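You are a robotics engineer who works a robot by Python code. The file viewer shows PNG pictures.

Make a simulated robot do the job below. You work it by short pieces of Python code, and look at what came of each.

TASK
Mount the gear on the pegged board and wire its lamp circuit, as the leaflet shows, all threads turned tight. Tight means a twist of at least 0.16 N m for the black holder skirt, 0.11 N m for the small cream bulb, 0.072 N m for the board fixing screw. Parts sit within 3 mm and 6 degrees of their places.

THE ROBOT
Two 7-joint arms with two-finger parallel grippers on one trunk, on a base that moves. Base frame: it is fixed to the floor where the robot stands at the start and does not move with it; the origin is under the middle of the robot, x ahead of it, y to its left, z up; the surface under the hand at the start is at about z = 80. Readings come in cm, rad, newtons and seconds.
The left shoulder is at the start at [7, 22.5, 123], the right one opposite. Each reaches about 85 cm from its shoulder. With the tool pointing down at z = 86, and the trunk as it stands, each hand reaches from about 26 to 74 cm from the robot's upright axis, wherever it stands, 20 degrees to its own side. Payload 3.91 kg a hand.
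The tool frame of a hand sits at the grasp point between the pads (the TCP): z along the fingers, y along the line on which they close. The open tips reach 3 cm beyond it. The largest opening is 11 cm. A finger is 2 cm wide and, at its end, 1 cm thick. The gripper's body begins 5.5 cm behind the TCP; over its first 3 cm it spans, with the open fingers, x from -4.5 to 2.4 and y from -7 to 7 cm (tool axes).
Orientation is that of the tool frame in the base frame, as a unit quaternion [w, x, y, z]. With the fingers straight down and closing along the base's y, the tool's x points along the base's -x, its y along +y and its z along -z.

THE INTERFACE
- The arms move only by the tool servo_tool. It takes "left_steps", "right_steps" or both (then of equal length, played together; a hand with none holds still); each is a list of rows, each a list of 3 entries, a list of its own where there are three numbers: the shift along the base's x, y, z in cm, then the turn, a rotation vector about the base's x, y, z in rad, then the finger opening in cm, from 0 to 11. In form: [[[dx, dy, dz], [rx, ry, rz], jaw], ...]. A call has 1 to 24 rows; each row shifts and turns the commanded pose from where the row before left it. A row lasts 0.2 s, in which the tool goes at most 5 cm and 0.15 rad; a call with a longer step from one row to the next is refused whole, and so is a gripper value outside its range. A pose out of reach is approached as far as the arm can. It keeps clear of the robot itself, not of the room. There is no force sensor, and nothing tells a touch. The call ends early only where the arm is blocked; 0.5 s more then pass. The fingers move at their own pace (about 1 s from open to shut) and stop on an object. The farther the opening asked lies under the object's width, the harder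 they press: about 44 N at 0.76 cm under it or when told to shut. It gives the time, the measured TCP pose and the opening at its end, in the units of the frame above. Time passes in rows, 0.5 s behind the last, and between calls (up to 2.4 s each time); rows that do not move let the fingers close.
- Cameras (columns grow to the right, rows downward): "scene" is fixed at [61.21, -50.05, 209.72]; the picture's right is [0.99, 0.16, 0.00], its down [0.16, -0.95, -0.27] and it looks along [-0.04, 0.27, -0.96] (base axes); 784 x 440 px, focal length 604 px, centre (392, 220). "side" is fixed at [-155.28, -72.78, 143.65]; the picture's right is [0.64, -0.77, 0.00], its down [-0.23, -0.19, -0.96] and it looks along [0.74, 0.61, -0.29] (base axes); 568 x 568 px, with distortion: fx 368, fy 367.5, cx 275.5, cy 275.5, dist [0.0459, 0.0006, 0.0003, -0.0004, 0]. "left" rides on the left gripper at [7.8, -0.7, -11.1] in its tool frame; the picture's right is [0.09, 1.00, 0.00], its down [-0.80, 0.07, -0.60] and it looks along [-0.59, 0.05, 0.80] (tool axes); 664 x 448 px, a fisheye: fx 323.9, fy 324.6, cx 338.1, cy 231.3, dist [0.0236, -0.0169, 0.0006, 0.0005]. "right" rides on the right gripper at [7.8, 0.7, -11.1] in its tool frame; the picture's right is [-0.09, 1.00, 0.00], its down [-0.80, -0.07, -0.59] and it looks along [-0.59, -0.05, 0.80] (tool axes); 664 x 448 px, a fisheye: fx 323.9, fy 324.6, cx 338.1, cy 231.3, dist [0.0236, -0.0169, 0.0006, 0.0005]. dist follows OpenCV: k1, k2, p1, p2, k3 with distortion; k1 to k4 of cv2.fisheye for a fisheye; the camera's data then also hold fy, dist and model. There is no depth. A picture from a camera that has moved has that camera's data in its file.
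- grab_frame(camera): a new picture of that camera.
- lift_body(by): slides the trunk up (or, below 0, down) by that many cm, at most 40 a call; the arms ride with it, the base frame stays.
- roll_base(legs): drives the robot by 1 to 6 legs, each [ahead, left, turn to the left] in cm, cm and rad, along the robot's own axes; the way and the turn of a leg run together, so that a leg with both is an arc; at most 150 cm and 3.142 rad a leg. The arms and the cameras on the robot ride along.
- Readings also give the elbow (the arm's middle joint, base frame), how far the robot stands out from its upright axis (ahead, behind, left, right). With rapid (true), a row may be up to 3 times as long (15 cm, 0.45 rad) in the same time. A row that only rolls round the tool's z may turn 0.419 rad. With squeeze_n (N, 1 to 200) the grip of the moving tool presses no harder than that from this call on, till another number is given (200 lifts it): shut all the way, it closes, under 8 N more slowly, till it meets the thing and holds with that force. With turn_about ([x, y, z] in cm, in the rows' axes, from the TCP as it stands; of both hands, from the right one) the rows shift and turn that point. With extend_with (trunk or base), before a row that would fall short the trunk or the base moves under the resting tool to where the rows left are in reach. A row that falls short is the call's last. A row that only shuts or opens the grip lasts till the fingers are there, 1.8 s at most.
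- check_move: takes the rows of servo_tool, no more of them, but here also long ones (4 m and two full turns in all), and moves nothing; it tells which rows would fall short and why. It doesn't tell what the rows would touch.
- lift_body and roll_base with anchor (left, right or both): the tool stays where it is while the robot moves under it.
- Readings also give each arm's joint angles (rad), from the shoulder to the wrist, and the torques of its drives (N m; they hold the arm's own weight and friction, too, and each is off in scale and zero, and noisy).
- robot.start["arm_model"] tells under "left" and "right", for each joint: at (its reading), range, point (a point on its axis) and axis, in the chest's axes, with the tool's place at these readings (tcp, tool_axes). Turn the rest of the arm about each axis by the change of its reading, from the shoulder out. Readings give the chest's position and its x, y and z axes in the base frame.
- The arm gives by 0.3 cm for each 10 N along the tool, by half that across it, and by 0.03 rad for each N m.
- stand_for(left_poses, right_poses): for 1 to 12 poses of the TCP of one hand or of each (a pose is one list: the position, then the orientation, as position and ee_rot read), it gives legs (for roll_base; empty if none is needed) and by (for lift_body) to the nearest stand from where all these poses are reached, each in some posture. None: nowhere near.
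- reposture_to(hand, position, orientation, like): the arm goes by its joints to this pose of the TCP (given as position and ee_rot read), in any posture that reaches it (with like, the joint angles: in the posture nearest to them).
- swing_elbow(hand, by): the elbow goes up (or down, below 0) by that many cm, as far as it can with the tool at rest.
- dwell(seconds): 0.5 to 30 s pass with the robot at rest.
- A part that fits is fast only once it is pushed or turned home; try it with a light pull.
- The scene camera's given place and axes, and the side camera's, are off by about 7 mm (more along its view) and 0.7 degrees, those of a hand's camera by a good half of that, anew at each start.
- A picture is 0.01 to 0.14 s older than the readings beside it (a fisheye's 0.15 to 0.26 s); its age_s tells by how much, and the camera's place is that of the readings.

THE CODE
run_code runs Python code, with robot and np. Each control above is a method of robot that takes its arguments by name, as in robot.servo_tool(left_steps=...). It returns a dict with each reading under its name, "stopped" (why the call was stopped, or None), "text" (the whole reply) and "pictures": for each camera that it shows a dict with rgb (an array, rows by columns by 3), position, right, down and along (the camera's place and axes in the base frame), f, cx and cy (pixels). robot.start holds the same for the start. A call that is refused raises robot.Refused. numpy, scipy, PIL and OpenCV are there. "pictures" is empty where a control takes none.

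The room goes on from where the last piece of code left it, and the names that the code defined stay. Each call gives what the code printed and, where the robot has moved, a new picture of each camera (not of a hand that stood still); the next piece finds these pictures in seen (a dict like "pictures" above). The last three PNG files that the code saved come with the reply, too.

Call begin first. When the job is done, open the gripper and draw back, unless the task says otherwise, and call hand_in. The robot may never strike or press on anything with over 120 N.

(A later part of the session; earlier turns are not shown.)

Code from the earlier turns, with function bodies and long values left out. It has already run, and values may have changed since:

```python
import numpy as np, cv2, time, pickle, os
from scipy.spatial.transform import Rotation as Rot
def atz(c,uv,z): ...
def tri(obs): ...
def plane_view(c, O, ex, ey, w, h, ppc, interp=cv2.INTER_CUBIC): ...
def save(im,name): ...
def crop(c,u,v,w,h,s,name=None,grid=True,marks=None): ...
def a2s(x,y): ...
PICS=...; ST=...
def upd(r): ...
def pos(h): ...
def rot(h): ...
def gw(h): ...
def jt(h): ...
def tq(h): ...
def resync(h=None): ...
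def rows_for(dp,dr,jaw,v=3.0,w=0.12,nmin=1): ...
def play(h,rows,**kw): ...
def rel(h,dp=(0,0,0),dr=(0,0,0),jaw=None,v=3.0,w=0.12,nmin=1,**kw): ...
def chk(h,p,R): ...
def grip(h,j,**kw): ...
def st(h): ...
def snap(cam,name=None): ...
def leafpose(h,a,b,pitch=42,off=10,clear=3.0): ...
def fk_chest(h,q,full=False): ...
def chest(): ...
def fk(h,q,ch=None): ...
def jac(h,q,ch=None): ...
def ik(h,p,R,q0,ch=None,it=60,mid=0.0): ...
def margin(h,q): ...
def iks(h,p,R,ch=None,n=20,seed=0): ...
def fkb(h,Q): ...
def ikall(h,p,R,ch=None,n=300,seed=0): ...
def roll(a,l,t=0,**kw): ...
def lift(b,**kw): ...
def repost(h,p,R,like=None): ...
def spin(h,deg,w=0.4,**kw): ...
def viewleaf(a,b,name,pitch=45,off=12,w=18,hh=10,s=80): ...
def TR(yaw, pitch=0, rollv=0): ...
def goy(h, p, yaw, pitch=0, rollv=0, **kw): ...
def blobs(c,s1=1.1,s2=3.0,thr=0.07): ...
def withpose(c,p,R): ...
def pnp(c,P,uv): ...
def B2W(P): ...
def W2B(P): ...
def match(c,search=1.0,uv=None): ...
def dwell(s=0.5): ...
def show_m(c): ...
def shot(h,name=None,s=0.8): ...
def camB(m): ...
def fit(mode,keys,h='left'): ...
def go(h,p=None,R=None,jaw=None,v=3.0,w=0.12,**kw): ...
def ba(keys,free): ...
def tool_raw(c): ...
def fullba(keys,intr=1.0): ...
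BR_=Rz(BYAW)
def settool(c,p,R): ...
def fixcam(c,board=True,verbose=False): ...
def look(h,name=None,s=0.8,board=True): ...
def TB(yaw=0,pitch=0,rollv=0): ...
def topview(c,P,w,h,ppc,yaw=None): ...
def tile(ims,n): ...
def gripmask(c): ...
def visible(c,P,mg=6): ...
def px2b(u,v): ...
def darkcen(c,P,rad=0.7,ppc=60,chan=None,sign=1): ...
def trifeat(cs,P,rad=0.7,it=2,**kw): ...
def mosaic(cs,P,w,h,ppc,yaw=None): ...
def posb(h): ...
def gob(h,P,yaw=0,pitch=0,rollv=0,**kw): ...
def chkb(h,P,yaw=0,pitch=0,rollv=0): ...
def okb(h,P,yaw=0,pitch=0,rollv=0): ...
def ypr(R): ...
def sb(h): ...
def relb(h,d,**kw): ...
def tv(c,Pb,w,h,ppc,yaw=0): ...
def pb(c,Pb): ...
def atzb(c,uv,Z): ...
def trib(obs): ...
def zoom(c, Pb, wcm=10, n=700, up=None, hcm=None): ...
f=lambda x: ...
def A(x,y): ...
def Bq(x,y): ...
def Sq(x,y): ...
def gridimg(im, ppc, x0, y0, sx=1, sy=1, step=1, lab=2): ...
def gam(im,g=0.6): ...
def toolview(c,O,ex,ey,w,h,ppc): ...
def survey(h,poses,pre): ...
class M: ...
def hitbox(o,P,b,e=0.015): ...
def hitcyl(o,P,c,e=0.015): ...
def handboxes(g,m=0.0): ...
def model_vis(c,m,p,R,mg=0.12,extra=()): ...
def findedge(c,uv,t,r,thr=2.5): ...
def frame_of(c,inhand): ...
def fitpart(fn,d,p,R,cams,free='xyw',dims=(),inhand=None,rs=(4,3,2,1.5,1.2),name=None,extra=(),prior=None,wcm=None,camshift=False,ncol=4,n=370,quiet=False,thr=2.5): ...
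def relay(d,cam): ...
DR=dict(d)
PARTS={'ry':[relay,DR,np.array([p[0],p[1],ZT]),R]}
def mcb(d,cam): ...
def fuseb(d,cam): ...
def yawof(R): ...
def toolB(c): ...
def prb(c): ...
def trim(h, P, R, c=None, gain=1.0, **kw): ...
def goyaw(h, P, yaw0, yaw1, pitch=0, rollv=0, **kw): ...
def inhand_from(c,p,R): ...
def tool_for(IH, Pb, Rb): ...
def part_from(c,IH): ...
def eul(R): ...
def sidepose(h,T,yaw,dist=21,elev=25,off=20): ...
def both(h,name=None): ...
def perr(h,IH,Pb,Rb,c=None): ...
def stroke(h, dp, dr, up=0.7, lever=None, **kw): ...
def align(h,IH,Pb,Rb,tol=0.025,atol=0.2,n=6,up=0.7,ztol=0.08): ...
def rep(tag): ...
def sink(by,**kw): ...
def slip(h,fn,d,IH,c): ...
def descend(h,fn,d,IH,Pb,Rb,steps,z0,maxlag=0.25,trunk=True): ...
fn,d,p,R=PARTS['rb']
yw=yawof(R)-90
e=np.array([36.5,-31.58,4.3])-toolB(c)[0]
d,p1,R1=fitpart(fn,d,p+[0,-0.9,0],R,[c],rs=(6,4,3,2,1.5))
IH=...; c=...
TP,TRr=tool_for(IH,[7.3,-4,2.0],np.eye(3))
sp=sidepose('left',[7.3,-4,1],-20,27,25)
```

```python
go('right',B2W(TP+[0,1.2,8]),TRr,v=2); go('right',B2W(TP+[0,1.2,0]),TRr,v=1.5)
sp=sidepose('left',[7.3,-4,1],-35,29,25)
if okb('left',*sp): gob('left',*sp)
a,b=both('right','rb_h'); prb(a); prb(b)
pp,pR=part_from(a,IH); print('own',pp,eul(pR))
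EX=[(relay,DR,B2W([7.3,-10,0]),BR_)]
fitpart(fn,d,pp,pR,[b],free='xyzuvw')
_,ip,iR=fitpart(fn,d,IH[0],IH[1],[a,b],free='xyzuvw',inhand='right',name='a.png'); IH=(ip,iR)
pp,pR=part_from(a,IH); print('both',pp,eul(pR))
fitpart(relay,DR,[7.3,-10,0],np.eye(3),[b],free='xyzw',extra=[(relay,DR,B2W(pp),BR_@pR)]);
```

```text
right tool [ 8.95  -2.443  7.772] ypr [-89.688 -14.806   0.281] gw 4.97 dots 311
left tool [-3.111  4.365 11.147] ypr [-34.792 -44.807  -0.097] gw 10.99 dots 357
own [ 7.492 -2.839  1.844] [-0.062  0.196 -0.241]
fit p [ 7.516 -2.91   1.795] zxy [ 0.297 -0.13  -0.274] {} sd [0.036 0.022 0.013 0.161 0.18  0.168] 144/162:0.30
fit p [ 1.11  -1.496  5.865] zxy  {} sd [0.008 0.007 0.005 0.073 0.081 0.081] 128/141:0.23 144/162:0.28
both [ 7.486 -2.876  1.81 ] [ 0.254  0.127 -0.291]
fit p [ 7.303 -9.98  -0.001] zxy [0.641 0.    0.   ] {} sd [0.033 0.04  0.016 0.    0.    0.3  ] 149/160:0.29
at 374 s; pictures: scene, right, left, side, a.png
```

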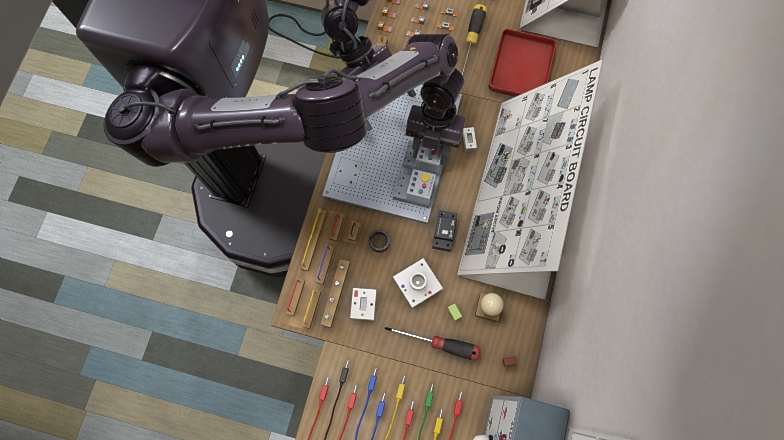

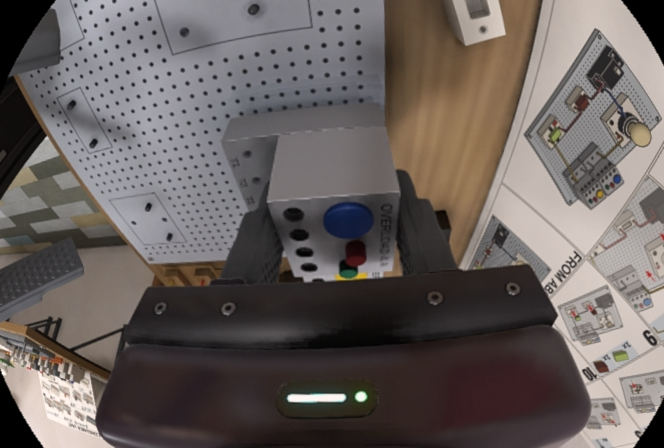

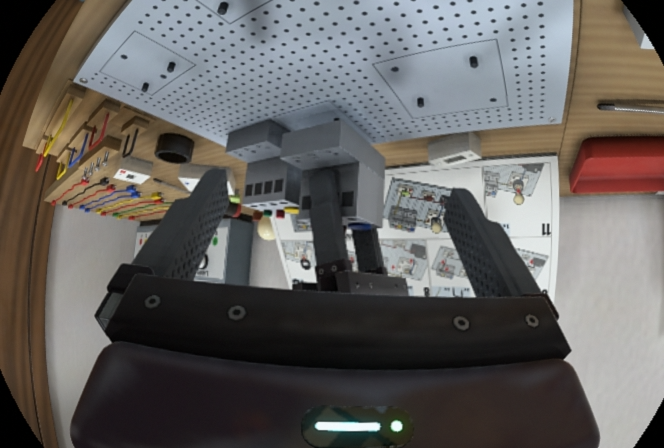

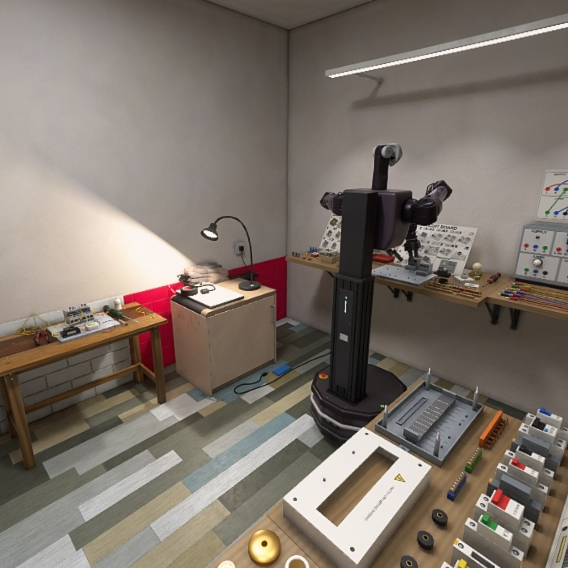

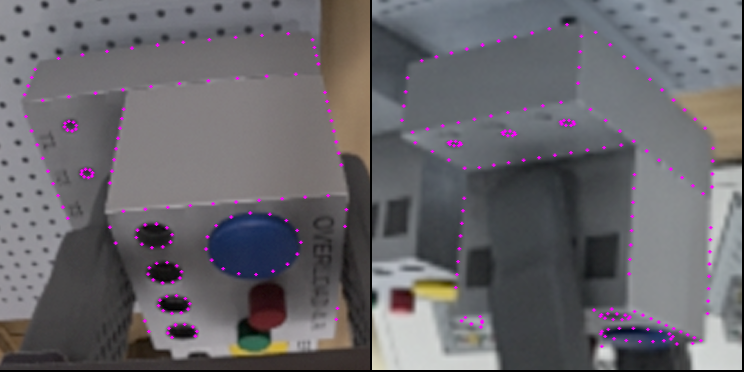

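```python
lib = r'''
def align2(h,IH,Pb,Rb,tol=0.03,atol=0.3,n=4,up=0.5,ytol=None,errf=None):
    errf=errf or (lambda: perr(h,IH,Pb,Rb))
    e,a,c,pp=errf(); ytol=ytol or atol
    for i in range(n):
        bad=np.degrees(np.abs(a[:2])).max()>atol or np.degrees(abs(a[2]))>ytol
        stroke(h,e+[0,0,0.4],a*(1.0 if i==0 else 0.7) if bad else [0,0,0],up,lever=pp-toolB(c)[0]); es=[]
        for k in (0.2,0.0):
            sink(-0.2); e,a,c,pp=errf(); es.append(e+[0,0,k])
        e=np.mean(es,0); print('  err',e,'last',es[-1],np.degrees(a),c['nd'])
        bad=np.degrees(np.abs(a[:2])).max()>atol or np.degrees(abs(a[2]))>ytol
        if np.linalg.norm(e[:2])<tol and not bad: break
    return Pb[2]-e[2],c
'''
open('lib15.py','w').write(lib); exec(lib)
z,c=align2('right',IH,[7.3,-4,0.9],np.eye(3))
```

```text
err [-0.015  0.041 -0.039] last [-0.056  0.06  -0.033] [-0.134  0.293 -0.26 ] 315
  err [ 0.027 -0.091 -0.044] last [ 0.02  -0.09  -0.046] [-0.131  0.298 -0.269] 317
  err [ 0.087  0.095 -0.084] last [ 0.104  0.085 -0.075] [-0.131  0.289 -0.261] 307
  err [ 0.005 -0.007 -0.003] last [-0.028  0.007 -0.013] [-0.133  0.295 -0.257] 314
at 393 s; pictures: scene, right, left, side
```

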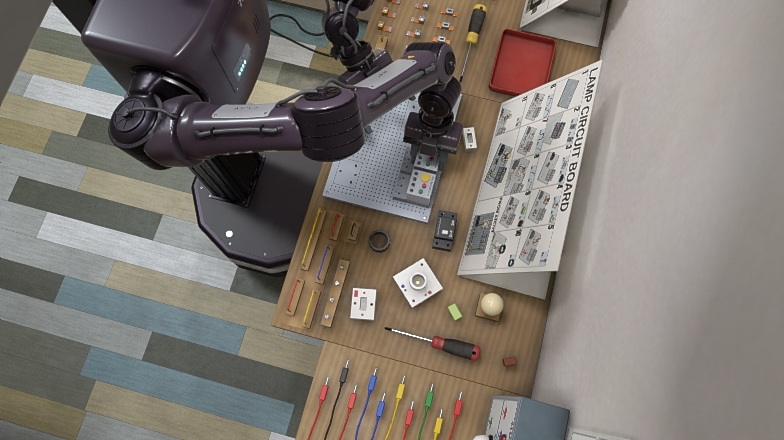

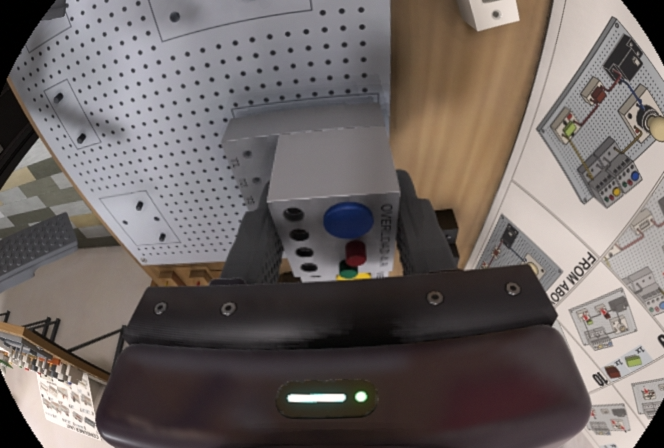

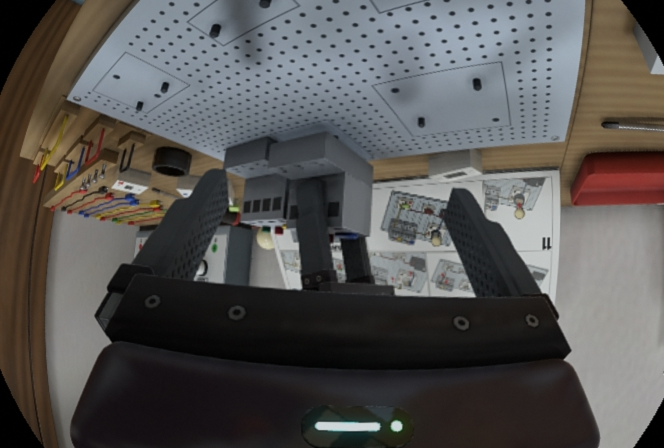

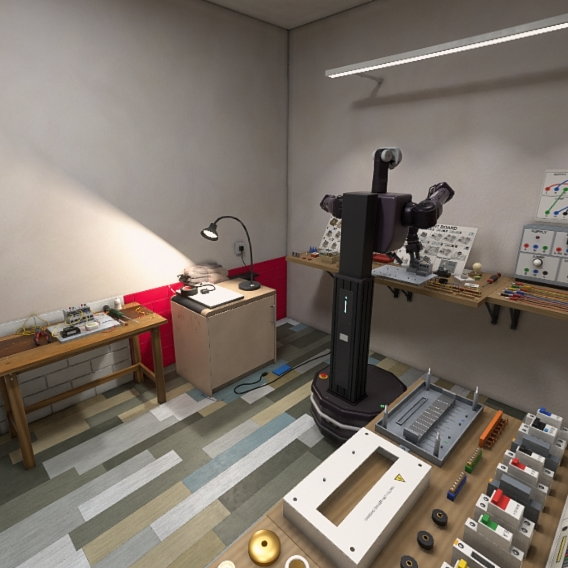

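```python
lib = r'''
def align2(h,IH,Pb,Rb,tol=0.035,atol=0.3,n=14,up=0.4,ytol=None,errf=None,ztol=0.15):
    errf=errf or (lambda: perr(h,IH,Pb,Rb)); ytol=ytol or atol; k=0; ka=0; log=[]
    for i in range(n+1):
        e,a,c,pp=errf(); log.append(np.linalg.norm(e[:2]))
        bad=np.degrees(np.abs(a[:2])).max()>atol or np.degrees(abs(a[2]))>ytol
        if (np.linalg.norm(e[:2])<tol and abs(e[2])<ztol and not bad) or i==n: break
        if np.linalg.norm(e)>0.3: k=0
        else: k+=1
        if bad: ka+=1
        stroke(h,e/max(1,min(k,4)),a/max(1,min(ka,3)) if bad else [0,0,0],up,lever=pp-toolB(c)[0])
    print('align',np.round(log,2),'err',e,np.degrees(a),'dots',c['nd'])
    return Pb[2]-e[2],c
'''
open('lib15.py','w').write(lib); exec(lib)
z,c=descend('right',fn,d,IH,[7.3,-4,0],np.eye(3),[0.45,0.25,0.2],0.91)
if z<0.05: z,c=descend('right',fn,d,IH,[7.3,-4,0],np.eye(3),[0.3,0.35,-0.65,-0.35,0.35],z,maxlag=9)
```

```text
cmd z 0.46 part-seat [0.037 0.091 0.453] [ 0.034  0.32  -0.454] slip [0.026 0.092 0.036] gw 4.97 tq [17.66  3.45  5.16 -4.14 -0.17  0.06]
cmd z 0.21 part-seat [0.032 0.121 0.264] [-0.025  0.422 -0.332] slip [0.016 0.122 0.04 ] gw 4.97 tq [17.04  3.68  5.13 -4.16  0.09 -0.04]
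cmd z 0.01 part-seat [0.029 0.073 0.046] [ 0.056  0.234 -0.166] slip [0.012 0.095 0.046] gw 4.96 tq [16.4   3.78  5.49 -2.56  0.08  0.42]
cmd z -0.29 part-seat [0.028 0.089 0.049] [ 0.065  0.315 -0.146] slip [0.01  0.11  0.049] gw 4.96 tq [14.29  3.51  4.24 -2.77  0.7  -0.07]
cmd z -0.64 part-seat [0.026 0.091 0.047] [ 0.026  0.345 -0.148] slip [0.009 0.112 0.047] gw 4.96 tq [11.1   2.77  3.46 -1.94  1.05  0.16]
cmd z 0.01 part-seat [0.029 0.081 0.048] [ 0.06   0.265 -0.15 ] slip [0.011 0.102 0.049] gw 4.96 tq [17.19  2.94  4.98 -3.97 -0.11 -0.07]
cmd z 0.36 part-seat [0.026 0.086 0.049] [ 0.047  0.314 -0.142] slip [0.009 0.106 0.048] gw 4.96 tq [20.41  4.71  6.25 -3.32 -1.01  0.28]
cmd z 0.01 part-seat [0.028 0.081 0.047] [ 0.051  0.29  -0.148] slip [0.011 0.101 0.047] gw 4.96 tq [17.12  3.5   5.11 -3.62  0.   -0.08]
at 402 s; pictures: scene, right, left, side
```

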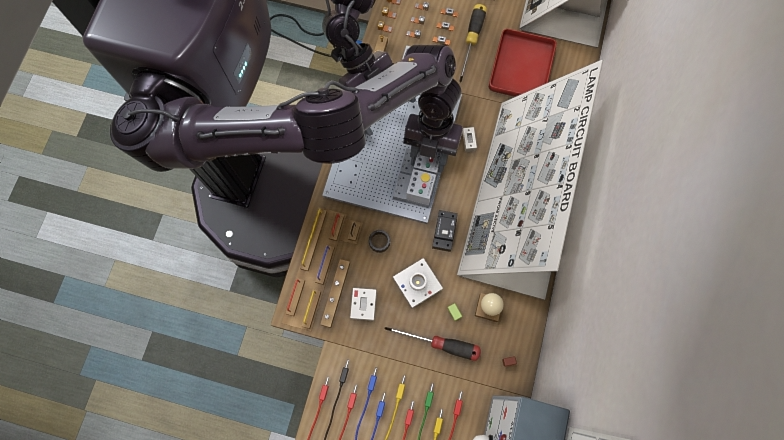

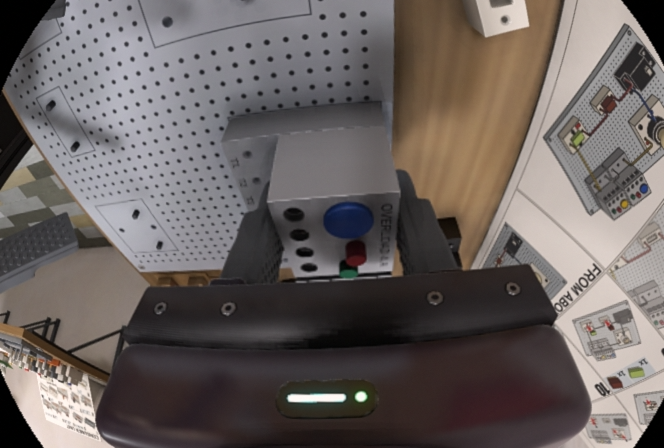

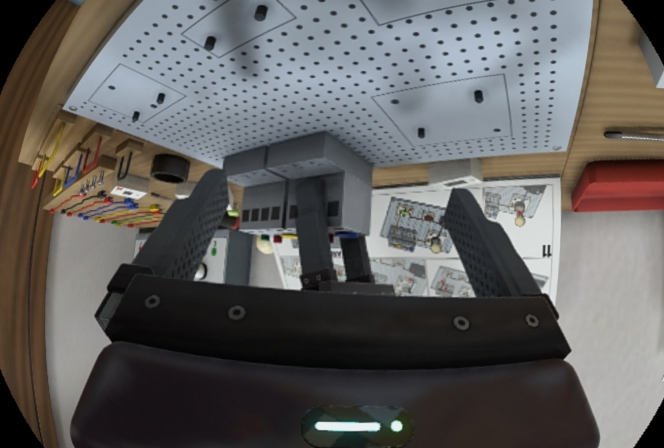

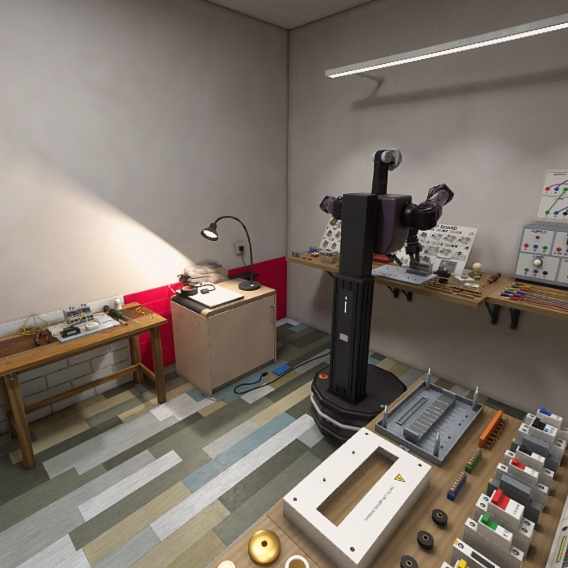

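```python
grip('right',6.6); resync(); relb('right',[0,1.5,9],v=2)
PARTS['rb'][2:]=[np.array([7.3,-4,0.]),np.eye(3)]
relb('left',[-2,8,7]); lift(123-ST['chest position'][2])
def best(h,P,yaw,pitch=0,dbase=(0,0,0)):
    c_,C_=chest(); s=[o for o in ikall(h,B2W(P),TB(yaw,pitch),(c_+BR_@np.array(dbase,float),C_),n=120) if o[0][0]>1 and o[0][2]<-1.3]
    return (s[0][1],s[0][0][6].round(2)) if s else None
print('base',W2B(ST['chest position']))
for db in [(0,0,0),(0,-10,0),(0,10,0),(-5,0,0),(-5,-10,0)]:
    print(db,[(h,best(h,[16.1,-16.8,2],274,0,db),best(h,[-6.8,10.9,3.5],90,0,db),best(h,[16.3,5.5,2],111,0,db),best(h,[-8,1.2,3.3],90,0,db)) for h in ('left','right')])
```

```text
chest [12.31, 5.28, 123.03] None
base [-39.897  -1.357  41.635]
(0, 0, 0) [('left', None, (0.35, np.float64(-1.67)), (0.41, np.float64(-1.74)), (0.27, np.float64(-1.29))), ('right', (0.42, np.float64(-2.3)), (0.18, np.float64(1.75)), (0.01, np.float64(0.59)), (0.4, np.float64(1.84)))]
(0, -10, 0) [('left', (0.08, np.float64(1.05)), (0.33, np.float64(-2.0)), (0.41, np.float64(-1.88)), (0.35, np.float64(-1.65))), ('right', (0.41, np.float64(-2.16)), None, None, (0.17, np.float64(1.79)))]
(0, 10, 0) [('left', None, (0.26, np.float64(-1.31)), (0.19, np.float64(-1.85)), (0.27, np.float64(-1.37))), ('right', (0.35, np.float64(-2.46)), (0.3, np.float64(1.72)), (0.39, np.float64(0.69)), (0.32, np.float64(1.6)))]
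(-5, 0, 0) [('left', None, (0.39, np.float64(-1.77)), (0.32, np.float64(-1.93)), (0.31, np.float64(-1.59))), ('right', (0.36, np.float64(-2.41)), (0.21, np.float64(1.56)), None, (0.43, np.float64(1.69)))]
(-5, -10, 0) [('left', None, (0.37, np.float64(-2.05)), (0.35, np.float64(-2.0)), (0.39, np.float64(-1.75))), ('right', (0.3, np.float64(-2.36)), None, None, (0.18, np.float64(1.56)))]
at 410 s; pictures: scene, right, left, side
```

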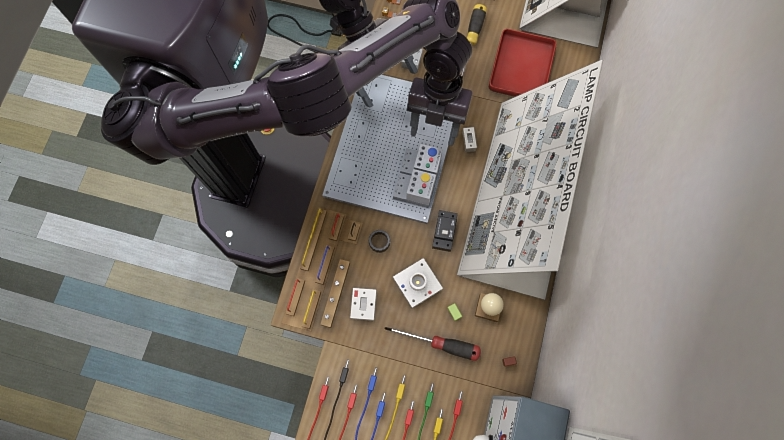

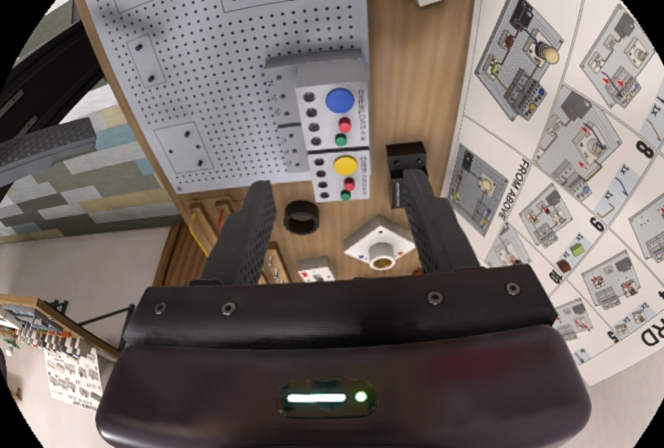

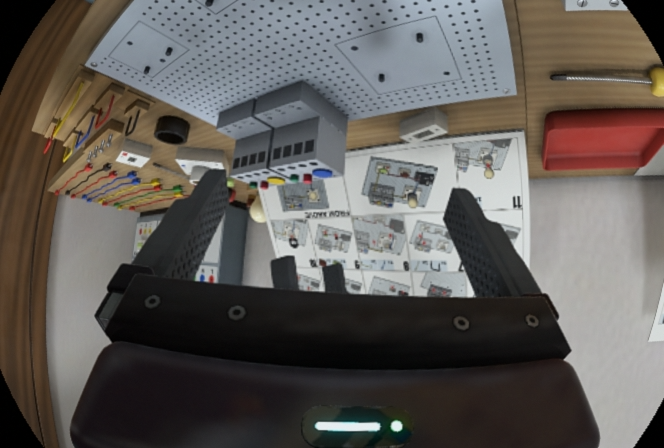

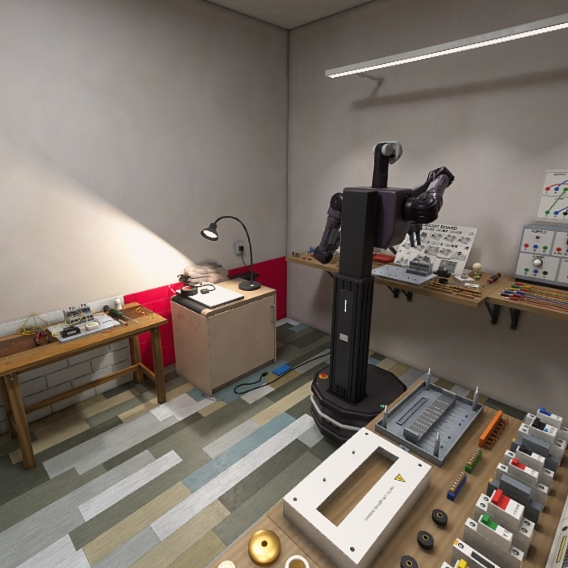

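```python
lib = r'''
def pick_down(h,name,g,yaw,jaw,zh,pitch=0,rs=(5,3,2,1.5),img='a.png'):
    fn,d,p,R=PARTS[name]; G=p+R@np.array(g,float)
    gob(h,[G[0],G[1],zh],yaw,pitch,jaw=jaw,v=2); c=look(h)
    _,p1,R1=fitpart(fn,d,p,R,[c],rs=rs); print('moved',p1-p)
    if np.linalg.norm(p1-p)>0.4: p1,R1=p,R
    G=p1+R1@np.array(g,float); tp=toolB(c)[0]
    e=G-tp; relb(h,[e[0],e[1],0]); relb(h,[0,0,e[2]],v=1.2); c=look(h); prb(c)
    _,p2,R2=fitpart(fn,d,p1,R1,[c],rs=rs,name=img); print('grasp error',p2+R2@np.array(g,float)-toolB(c)[0])
    return p2,R2
def pick_grip(h,name,p,R,jaw,up=4,img='a.png',rs=(5,3,2,1.5),**kw):
    fn,d,_,_=PARTS[name]; grip(h,jaw,**kw); c=look(h); prb(c)
    _,p1,R1=fitpart(fn,d,p,R,[c],rs=rs,quiet=True); IH=inhand_from(c,p1,R1)
    relb(h,[0,0,up],v=1.0); c=look(h)
    _,ip,iR=fitpart(fn,d,IH[0],IH[1],[c],free='xyzuvw',inhand=h,prior=[.05,.05,.05,.4,.4,.4],name=img,rs=rs)
    print('in hand',IH[0],'->',ip,np.degrees(Rot.from_matrix(iR@IH[1].T).as_rotvec()),'gw',gw(h)); return ip,iR
'''
open('lib16.py','w').write(lib); exec(lib)
gob('left',[-2,26,17],-50,-20)
relb('right',[-3,-6,2])
roll(-2,8,-0.006)
gob('right',[12,-12,15],274,0)
p,R=pick_down('right','mcb',[0,0,3.55],274.1,5.5,10.5)
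```

```text
base [10.72, 13.17, -0.109] stopped None
fit p [ 16.116 -16.765  -1.4  ] zxy [-175.718    0.       0.   ] {} sd [0.007 0.007 0.    0.    0.    0.159] 133/147:0.47
moved [ 0.029 -0.003  0.   ]
right tool [ 16.088 -16.551   1.97 ] ypr [-85.944   0.208   0.175] gw 5.44 dots 19
fit p [ 16.09  -16.743  -1.4  ] zxy [-175.713    0.       0.   ] {} sd [0.006 0.006 0.    0.    0.    0.149] 75/99:0.42
grasp error [ 0.002 -0.191  0.18 ]
at 422 s; pictures: scene, right, left, side, a.png
```

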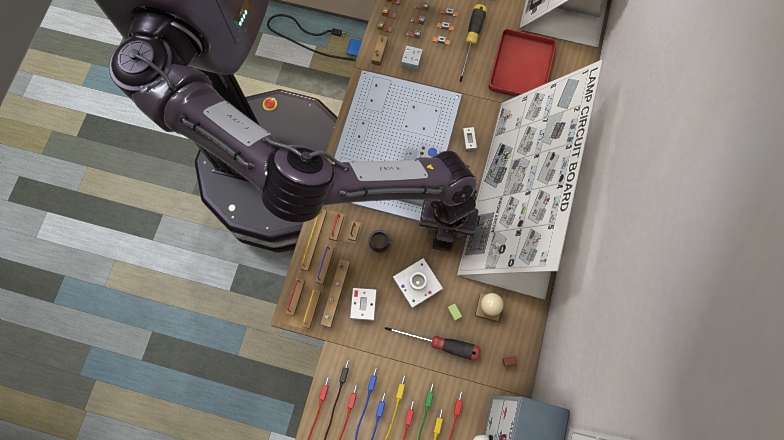

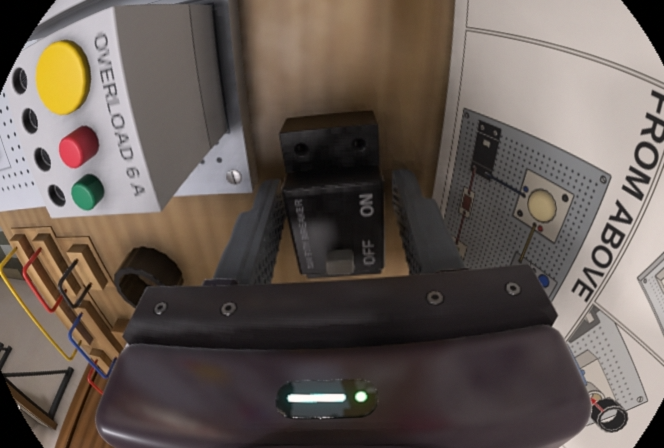

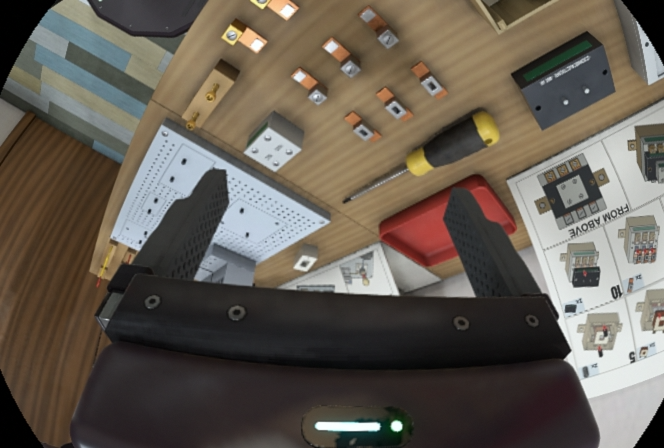

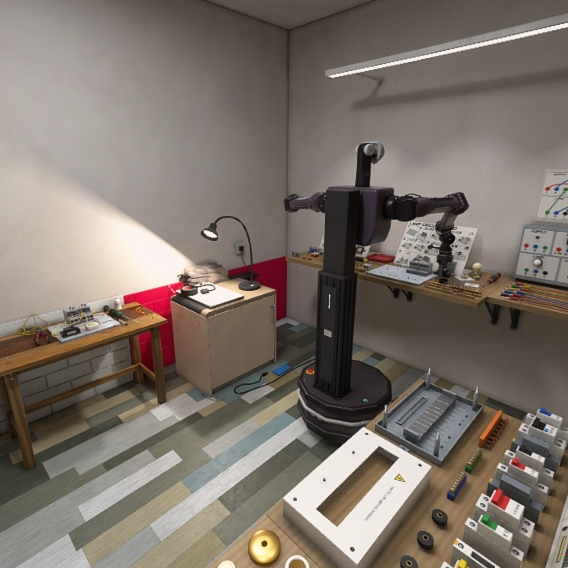

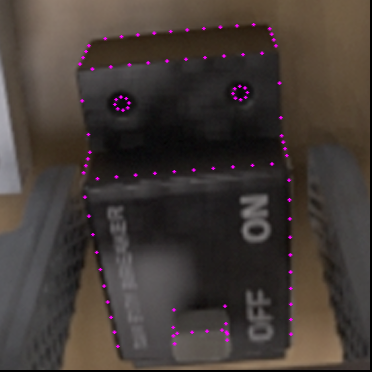

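```python
fn,d=PARTS['mcb'][:2]
IH=pick_grip('right','mcb',p,R,2.8,up=4)
relb('right',[0,-1,8],v=2)
TP,TRr=tool_for(IH,[-6.8,10.9,2.0],np.eye(3)); print(TP,ypr(TRr))
gob('right',[4,-12,14],274); goyaw('right',[-4,4,12],274,90)
print(chk('right',B2W(TP),TRr))
go('right',B2W(TP),TRr,v=2)
sp=sidepose('left',[-6.8,10.9,1],-110,29,28); print(sp)
if okb('left',*sp): gob('left',*sp)
a,b=both('right','m_h'); prb(a); prb(b); a['gam']=b['gam']=0.6
pp,pR=part_from(a,IH); print('own',pp,eul(pR))
fitpart(fn,d,pp,pR,[b],free='xyzw')
_,ip,iR=fitpart(fn,d,IH[0],IH[1],[a,b],free='xyzuvw',inhand='right',name='a.png',prior=[.1,.1,.1,.4,.4,.4])
pp,pR=part_from(a,(ip,iR)); print('both',pp,eul(pR))
```

```text
right tool [ 16.126 -16.496   1.985] ypr [-85.906   0.296   0.07 ] gw 4.06 dots 20
fit p [-0.242  0.025  3.366] zxy  {} sd [0.011 0.013 0.026 0.232 0.211 0.167] 65/87:0.34
in hand [-0.258  0.029  3.384] -> [-0.242  0.025  3.366] [ 0.052  0.178 -0.064] gw 4.06
[-6.768 10.664  5.366] [89.945  0.118  0.122]
every row is in reach
(array([-1.733, 22.476, 11.91 ]), -110, -42)
right tool [-6.815 10.676  5.232] ypr [89.926  0.227 -0.075] gw 4.06 dots 234
left tool [-1.82  22.732 11.837] ypr [-109.912  -42.024    0.125] gw 10.99 dots 87
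own [-6.835 10.905  1.866] [-0.018 -0.11  -0.197]
fit p [-6.748 10.952  1.93 ] zxy [ 0.038 -0.11  -0.197] {} sd [0.028 0.053 0.027 0.    0.    0.283] 104/111:0.33
fit p [-0.248  0.004  3.356] zxy  {} sd [0.008 0.007 0.007 0.154 0.127 0.077] 71/87:0.22 103/111:0.32
both [-6.814 10.91   1.876] [-0.436  0.147  0.072]
at 440 s; pictures: scene, right, left, side, a.png
```

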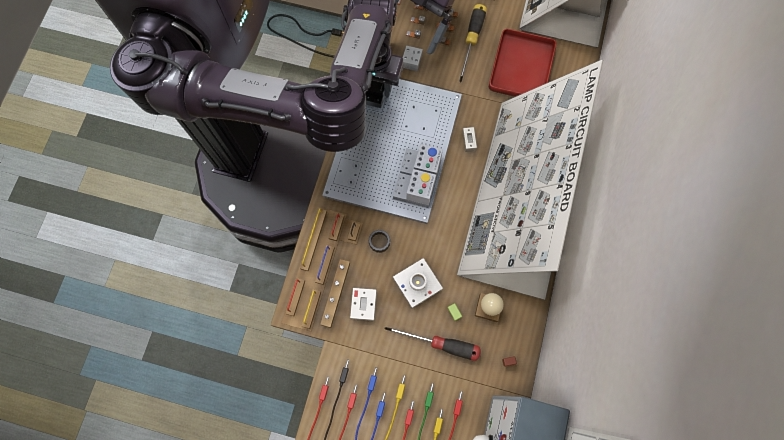

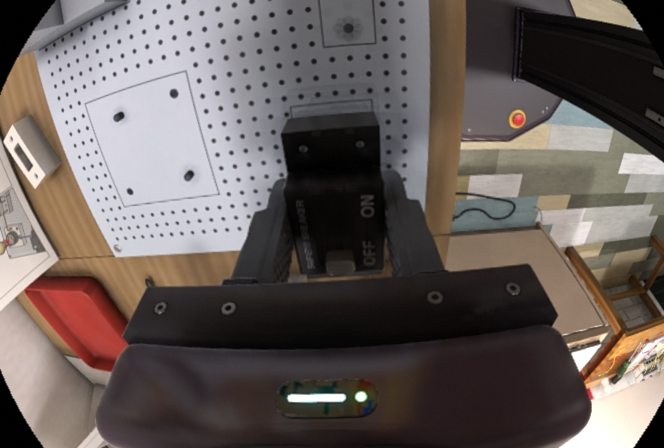

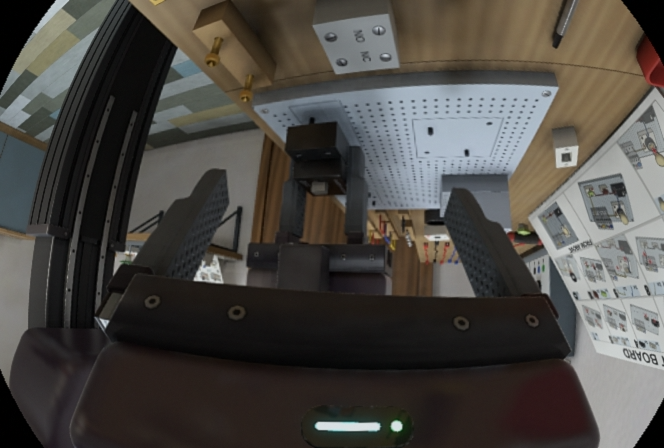

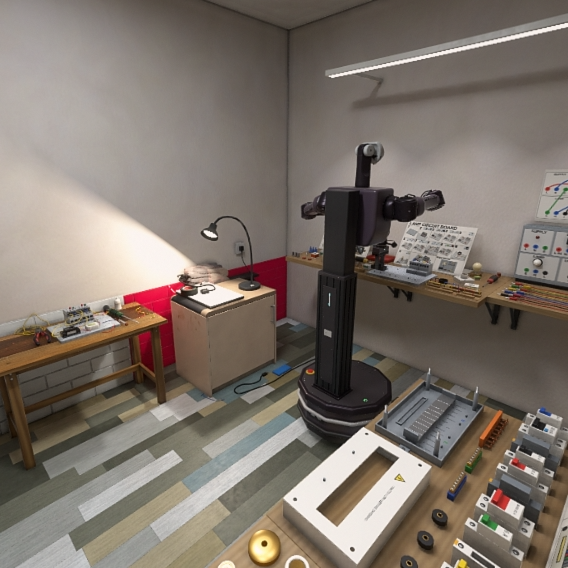

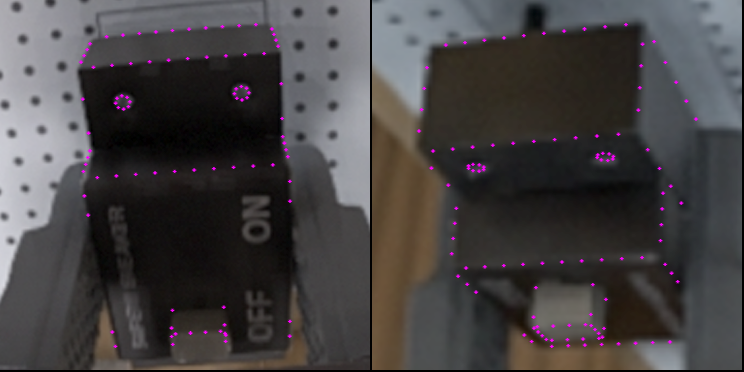

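```python
lib = r'''
def descend(h,fn,d,IH,Pb,Rb,steps,z0,maxlag=0.25,trunk=True):
    z=z0
    for s in steps:
        (sink(-s) if trunk else relb(h,[0,0,-s],nmin=2)); z-=s; c=look(h,s=0.5); p1,pR=part_from(c,IH); ex=''
        if fn is not None:
            I2=slip(h,fn,d,IH,c); ex='slip %s'%np.round(part_from(c,I2)[0]-p1,2)
        print('cmd z %.2f'%z,'part-seat',p1-np.array(Pb),np.round(eul(pR@Rb.T),1),ex,'gw',gw(h),'tq',np.round(tq(h)[:5],1))
        if p1[2]-Pb[2]-z>maxlag: print('lagging'); break
    return z,c
def seat(h,fn,d,IH,Pb,Rb=np.eye(3),z0=0.9,press=0.65,pull=0.35,**kw):
    z,c=align2(h,IH,np.array(Pb)+[0,0,z0],Rb,**kw); z-=Pb[2]
    z,c=descend(h,fn,d,IH,Pb,Rb,[z-0.45,0.25,0.2],z)
    if abs(z)<0.02 and part_from(c,IH)[0][2]-Pb[2]<0.2: z,c=descend(h,fn,d,IH,Pb,Rb,[press/2,press/2,-press,-pull,pull],z,maxlag=9)
    return z,c
'''
open('lib17.py','w').write(lib); exec(lib)
IH=(np.array([ip[0],0.005,ip[2]]),IH[1])
z,c=seat('right',fn,d,IH,[-6.8,10.9,0])
```

```text
align [0.03 0.11 0.06 0.09 0.08 0.  ] err [-0.004  0.    -0.047] [0.1   0.207 0.012] dots 225
cmd z 0.45 part-seat [ 0.022 -0.042  0.418] [ 0.  -0.1 -0.2] slip [-0.02 -0.01  0.07] gw 4.06 tq [14.4  2.9  6.5 -0.6 -0.1]
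cmd z 0.20 part-seat [ 0.023 -0.022  0.203] [ 0.  -0.1 -0.2] slip [-0.03  0.    0.07] gw 4.06 tq [14.2  3.2  6.3 -0.6 -0.1]
cmd z 0.00 part-seat [ 0.001 -0.016  0.032] [-0.  -0.2 -0.2] slip [-0.07 -0.21 -0.03] gw 4.06 tq [14.3  2.1  6.3 -0.6  0.1]
cmd z -0.33 part-seat [ 0.001 -0.016  0.031] [-0.  -0.2 -0.2] slip [-0.08 -0.21 -0.04] gw 4.06 tq [12.   2.6  4.  -0.7  0.2]
cmd z -0.65 part-seat [ 0.001 -0.016  0.031] [-0.  -0.2 -0.2] slip [-0.09 -0.21 -0.03] gw 4.06 tq [10.2  2.6  2.7 -1.   0.5]
cmd z 0.00 part-seat [ 0.001 -0.016  0.032] [-0.  -0.2 -0.2] slip [-0.07 -0.2  -0.05] gw 4.06 tq [13.8  3.3  5.5 -0.5 -0.3]
cmd z 0.35 part-seat [ 0.    -0.016  0.032] [-0.  -0.2 -0.2] slip [-0.05 -0.2  -0.08] gw 4.06 tq [16.4  3.1  7.4 -0.3 -0.9]
cmd z 0.00 part-seat [ 0.    -0.016  0.032] [-0.  -0.2 -0.2] slip [-0.07 -0.2  -0.06] gw 4.06 tq [14.7  3.3  6.1 -0.4 -0.6]
at 462 s; pictures: scene, right, left, side
```

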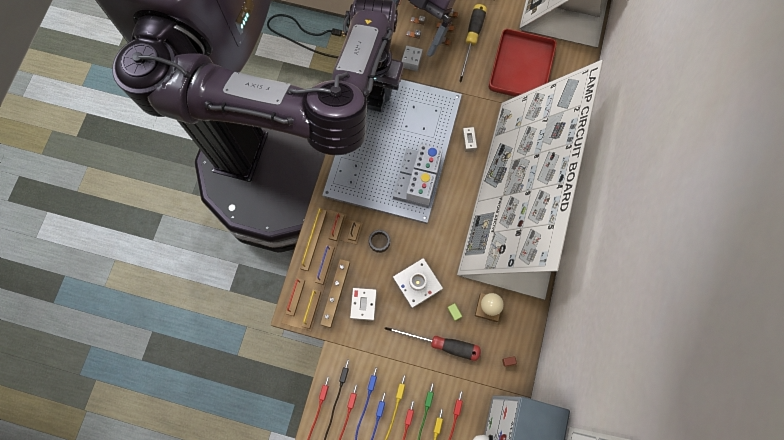

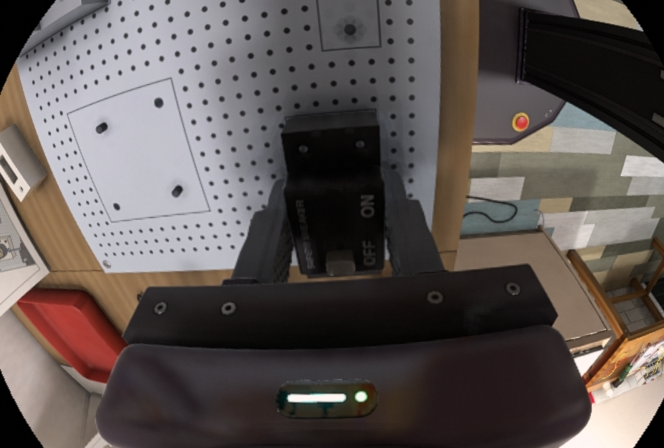

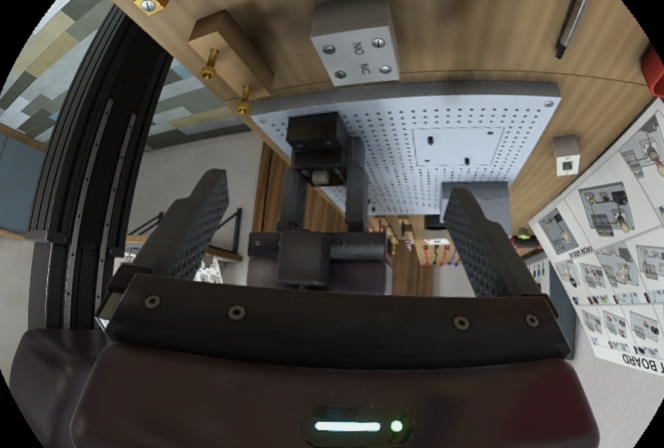

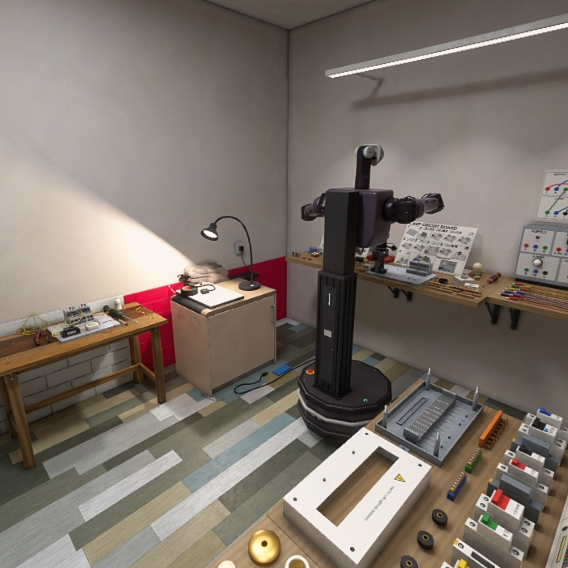

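```python
def release(h,jaw,up=8):
    grip(h,jaw); resync(); relb(h,[0,0,up],v=1.5)
def retrunk(z=123):
    by=z-ST['chest position'][2]
    if abs(by)>0.6: lift(by)
release('right',5.6); PARTS['mcb'][2:]=[np.array([-6.8,10.9,0.]),np.eye(3)]
gob('left',[-2,30,17],-80,-25); retrunk()
gob('right',[8,6,14],100)
p,R=pick_down('right','fuse',[0,0,3.3],110.86,4.0,9)
fn,d=PARTS['fuse'][:2]
```

```text
chest [11.19, 13.72, 122.93] None
fit p [16.34   5.489 -1.4  ] zxy [20.771  0.     0.   ] {} sd [0.006 0.006 0.    0.    0.    0.209] 109/111:0.24
moved [-0.015  0.013  0.   ]
right tool [16.35   5.417  2.022] ypr [110.808   0.024  -0.204] gw 3.96 dots 139
fit p [16.344  5.493 -1.4  ] zxy [20.592  0.     0.   ] {} sd [0.005 0.005 0.    0.    0.    0.172] 101/107:0.24
grasp error [-0.006  0.076 -0.122]
at 474 s; pictures: scene, right, left, side, a.png
```

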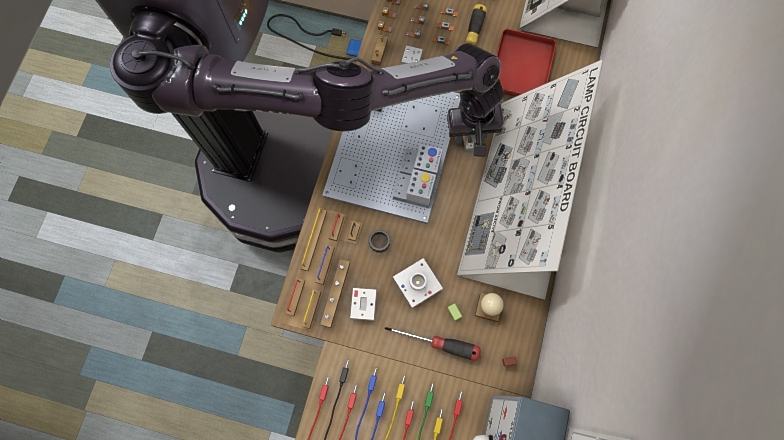

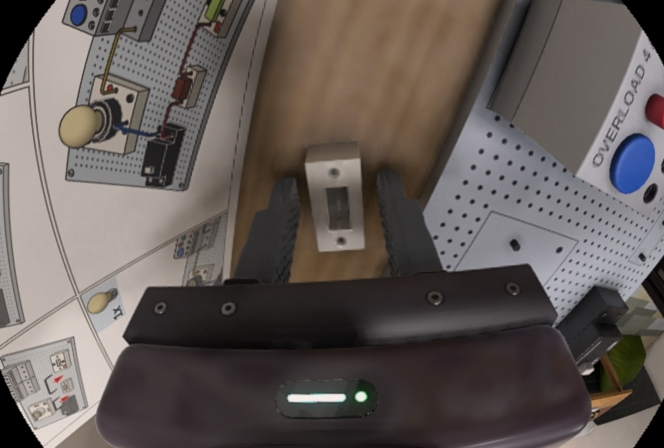

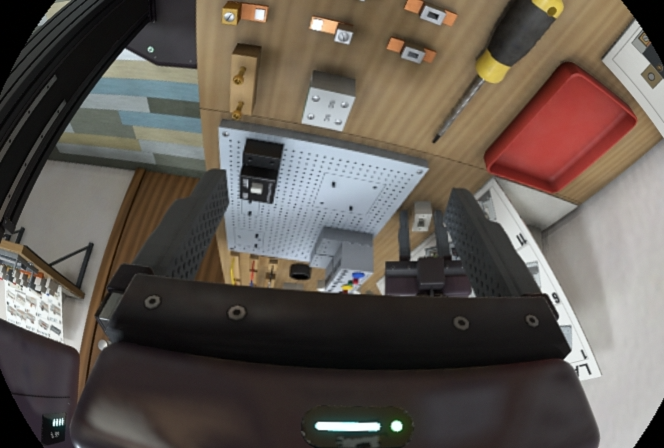

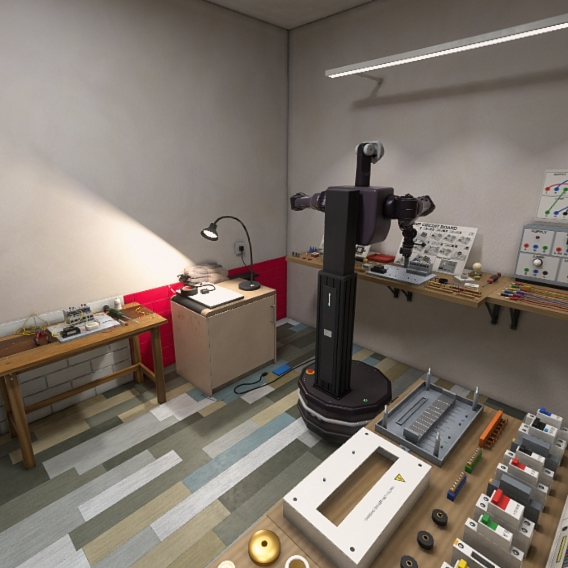

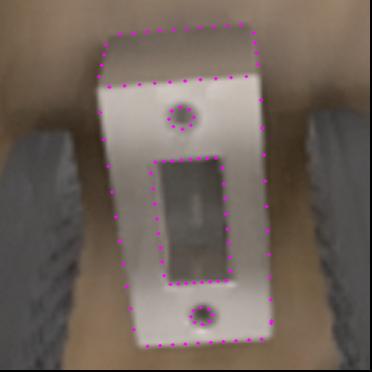

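```python
IH=pick_grip('right','fuse',p,R,1.2,up=4)
if abs(gw('right')-2.4)<0.15:
    relb('right',[-1,0,3],v=2)
    TP,TRr=tool_for(IH,[-8,1.2,2.0],np.eye(3)); print(TP,ypr(TRr))
    go('right',B2W([-2,3.5,9]),TRr); go('right',B2W(TP+[0,0,2]),TRr); go('right',B2W(TP),TRr,v=1)
    z,c=seat('right',fn,d,IH,[-8,1.2,0])
```

```text
right tool [16.447  5.422  2.054] ypr [110.821   0.002  -0.137] gw 2.32 dots 152
fit p [-0.108  0.012  3.456] zxy  {} sd [0.014 0.011 0.02  0.258 0.178 0.187] 88/91:0.23
in hand [-0.106  0.005  3.454] -> [-0.108  0.012  3.456] [-0.022 -0.177 -0.042] gw 2.32
[-7.997  1.103  5.456] [90.358  0.179 -0.159]
align [0.11 0.17 0.04 0.1  0.1  0.12 0.07 0.05 0.03] err [ 0.031  0.012 -0.034] [ 0.175  0.046 -0.024] dots 255
cmd z 0.45 part-seat [-0.031  0.032  0.41 ] [-0.  -0.2 -0.1] slip [ 0.02  0.01 -0.02] gw 2.32 tq [12.8  1.8  5.7  1.7  0. ]
cmd z 0.20 part-seat [-0.022 -0.022  0.17 ] [ 0.  -0.2 -0. ] slip [ 0.01 -0.05  0.05] gw 2.32 tq [13.4  1.9  6.1  0.8 -0.1]
cmd z 0.00 part-seat [-0.006  0.001  0.038] [ 0. -0. -0.] slip [-0.01 -0.02  0.01] gw 2.32 tq [12.2  1.   5.3  2.2  0. ]
cmd z -0.33 part-seat [-0.006  0.001  0.039] [ 0.  0. -0.] slip [-0.   -0.02  0.01] gw 2.32 tq [9.8 1.8 3.5 1.2 0. ]
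cmd z -0.65 part-seat [-0.005  0.001  0.039] [ 0. -0. -0.] slip [-0.   -0.02  0.01] gw 2.32 tq [8.6 1.4 2.  0.6 0.3]
cmd z 0.00 part-seat [-0.005  0.001  0.038] [ 0. -0. -0.] slip [-0.   -0.02  0.01] gw 2.32 tq [11.6  1.1  5.3  2.1  0.2]
cmd z 0.35 part-seat [-0.006  0.001  0.039] [-0. -0. -0.] slip [ 0.   -0.01  0.01] gw 2.32 tq [14.2  1.4  7.4  2.8 -0.2]
cmd z 0.00 part-seat [-0.006  0.001  0.039] [ 0.  -0.  -0.1] slip [ 0.   -0.01  0.01] gw 2.32 tq [11.8  1.8  4.6  2.2 -0.2]
at 511 s; pictures: scene, right, left, side, a.png
```

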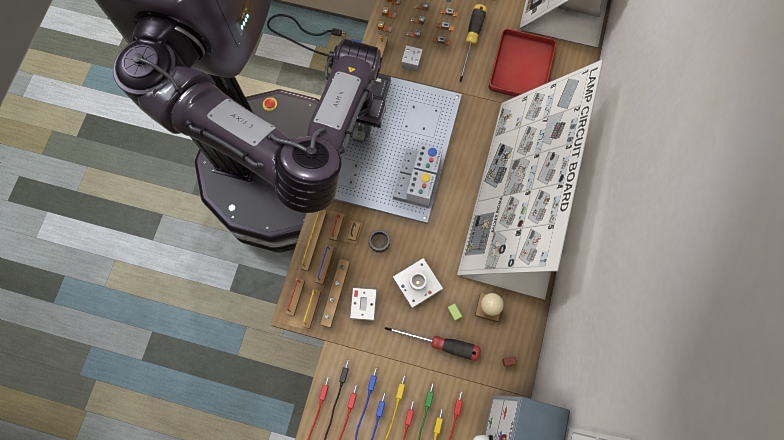

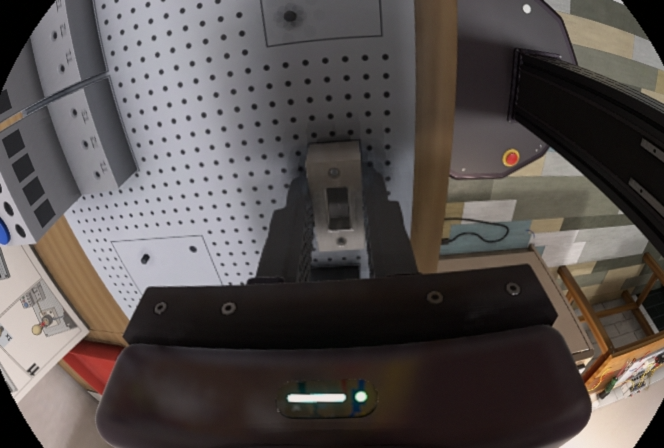

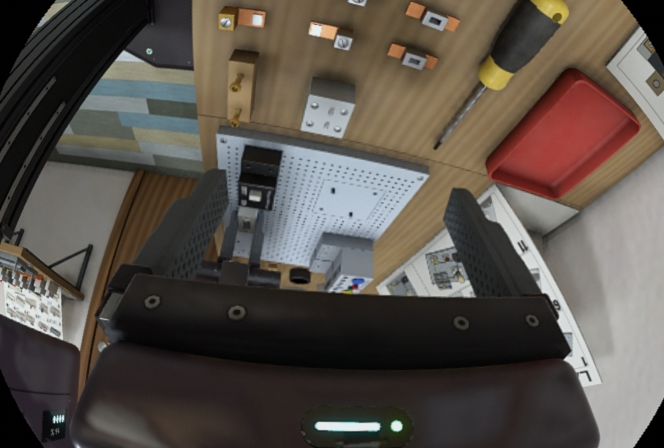

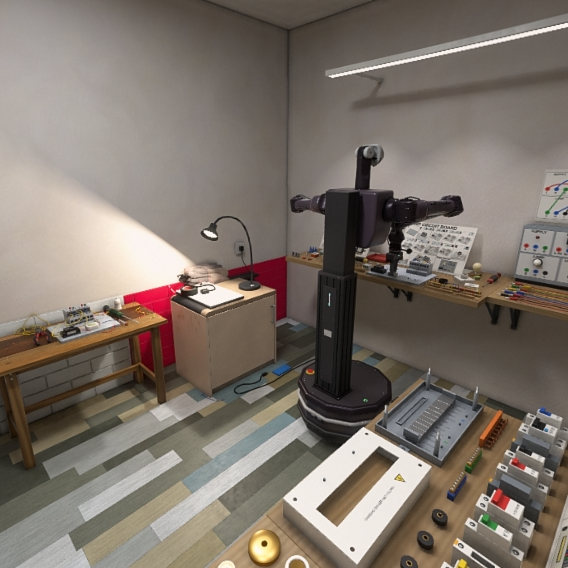

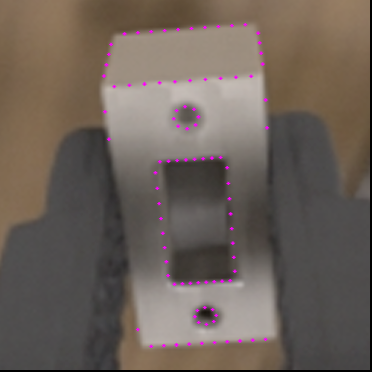

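```python
release('right',4.0,up=9); PARTS['fuse'][2:]=[np.array([-8,1.2,0.]),np.eye(3)]; retrunk()
gob('right',[0,-14,12],90)
KC=survey('right',[([8,-27,9],100,0,0),([12,-29,9],20,0,0),([4,-35,7],10,0,0),([2,-38,7],90,0,0),([0,-33,7],180,0,0),([10,-29,10],190,0,0),([8,-33,10],270,0,0)],'c')
save(tile([PICS[k]['rgb'][:290,80:580] for k in KC],3),'a.png')
```

```text
chest [11.27, 13.6, 123.1] None
c0 0; c1 136; c2 86; c3 0; c4 109; c5 75; c6 0;
at 539 s; pictures: scene, right, left, side, a.png
```

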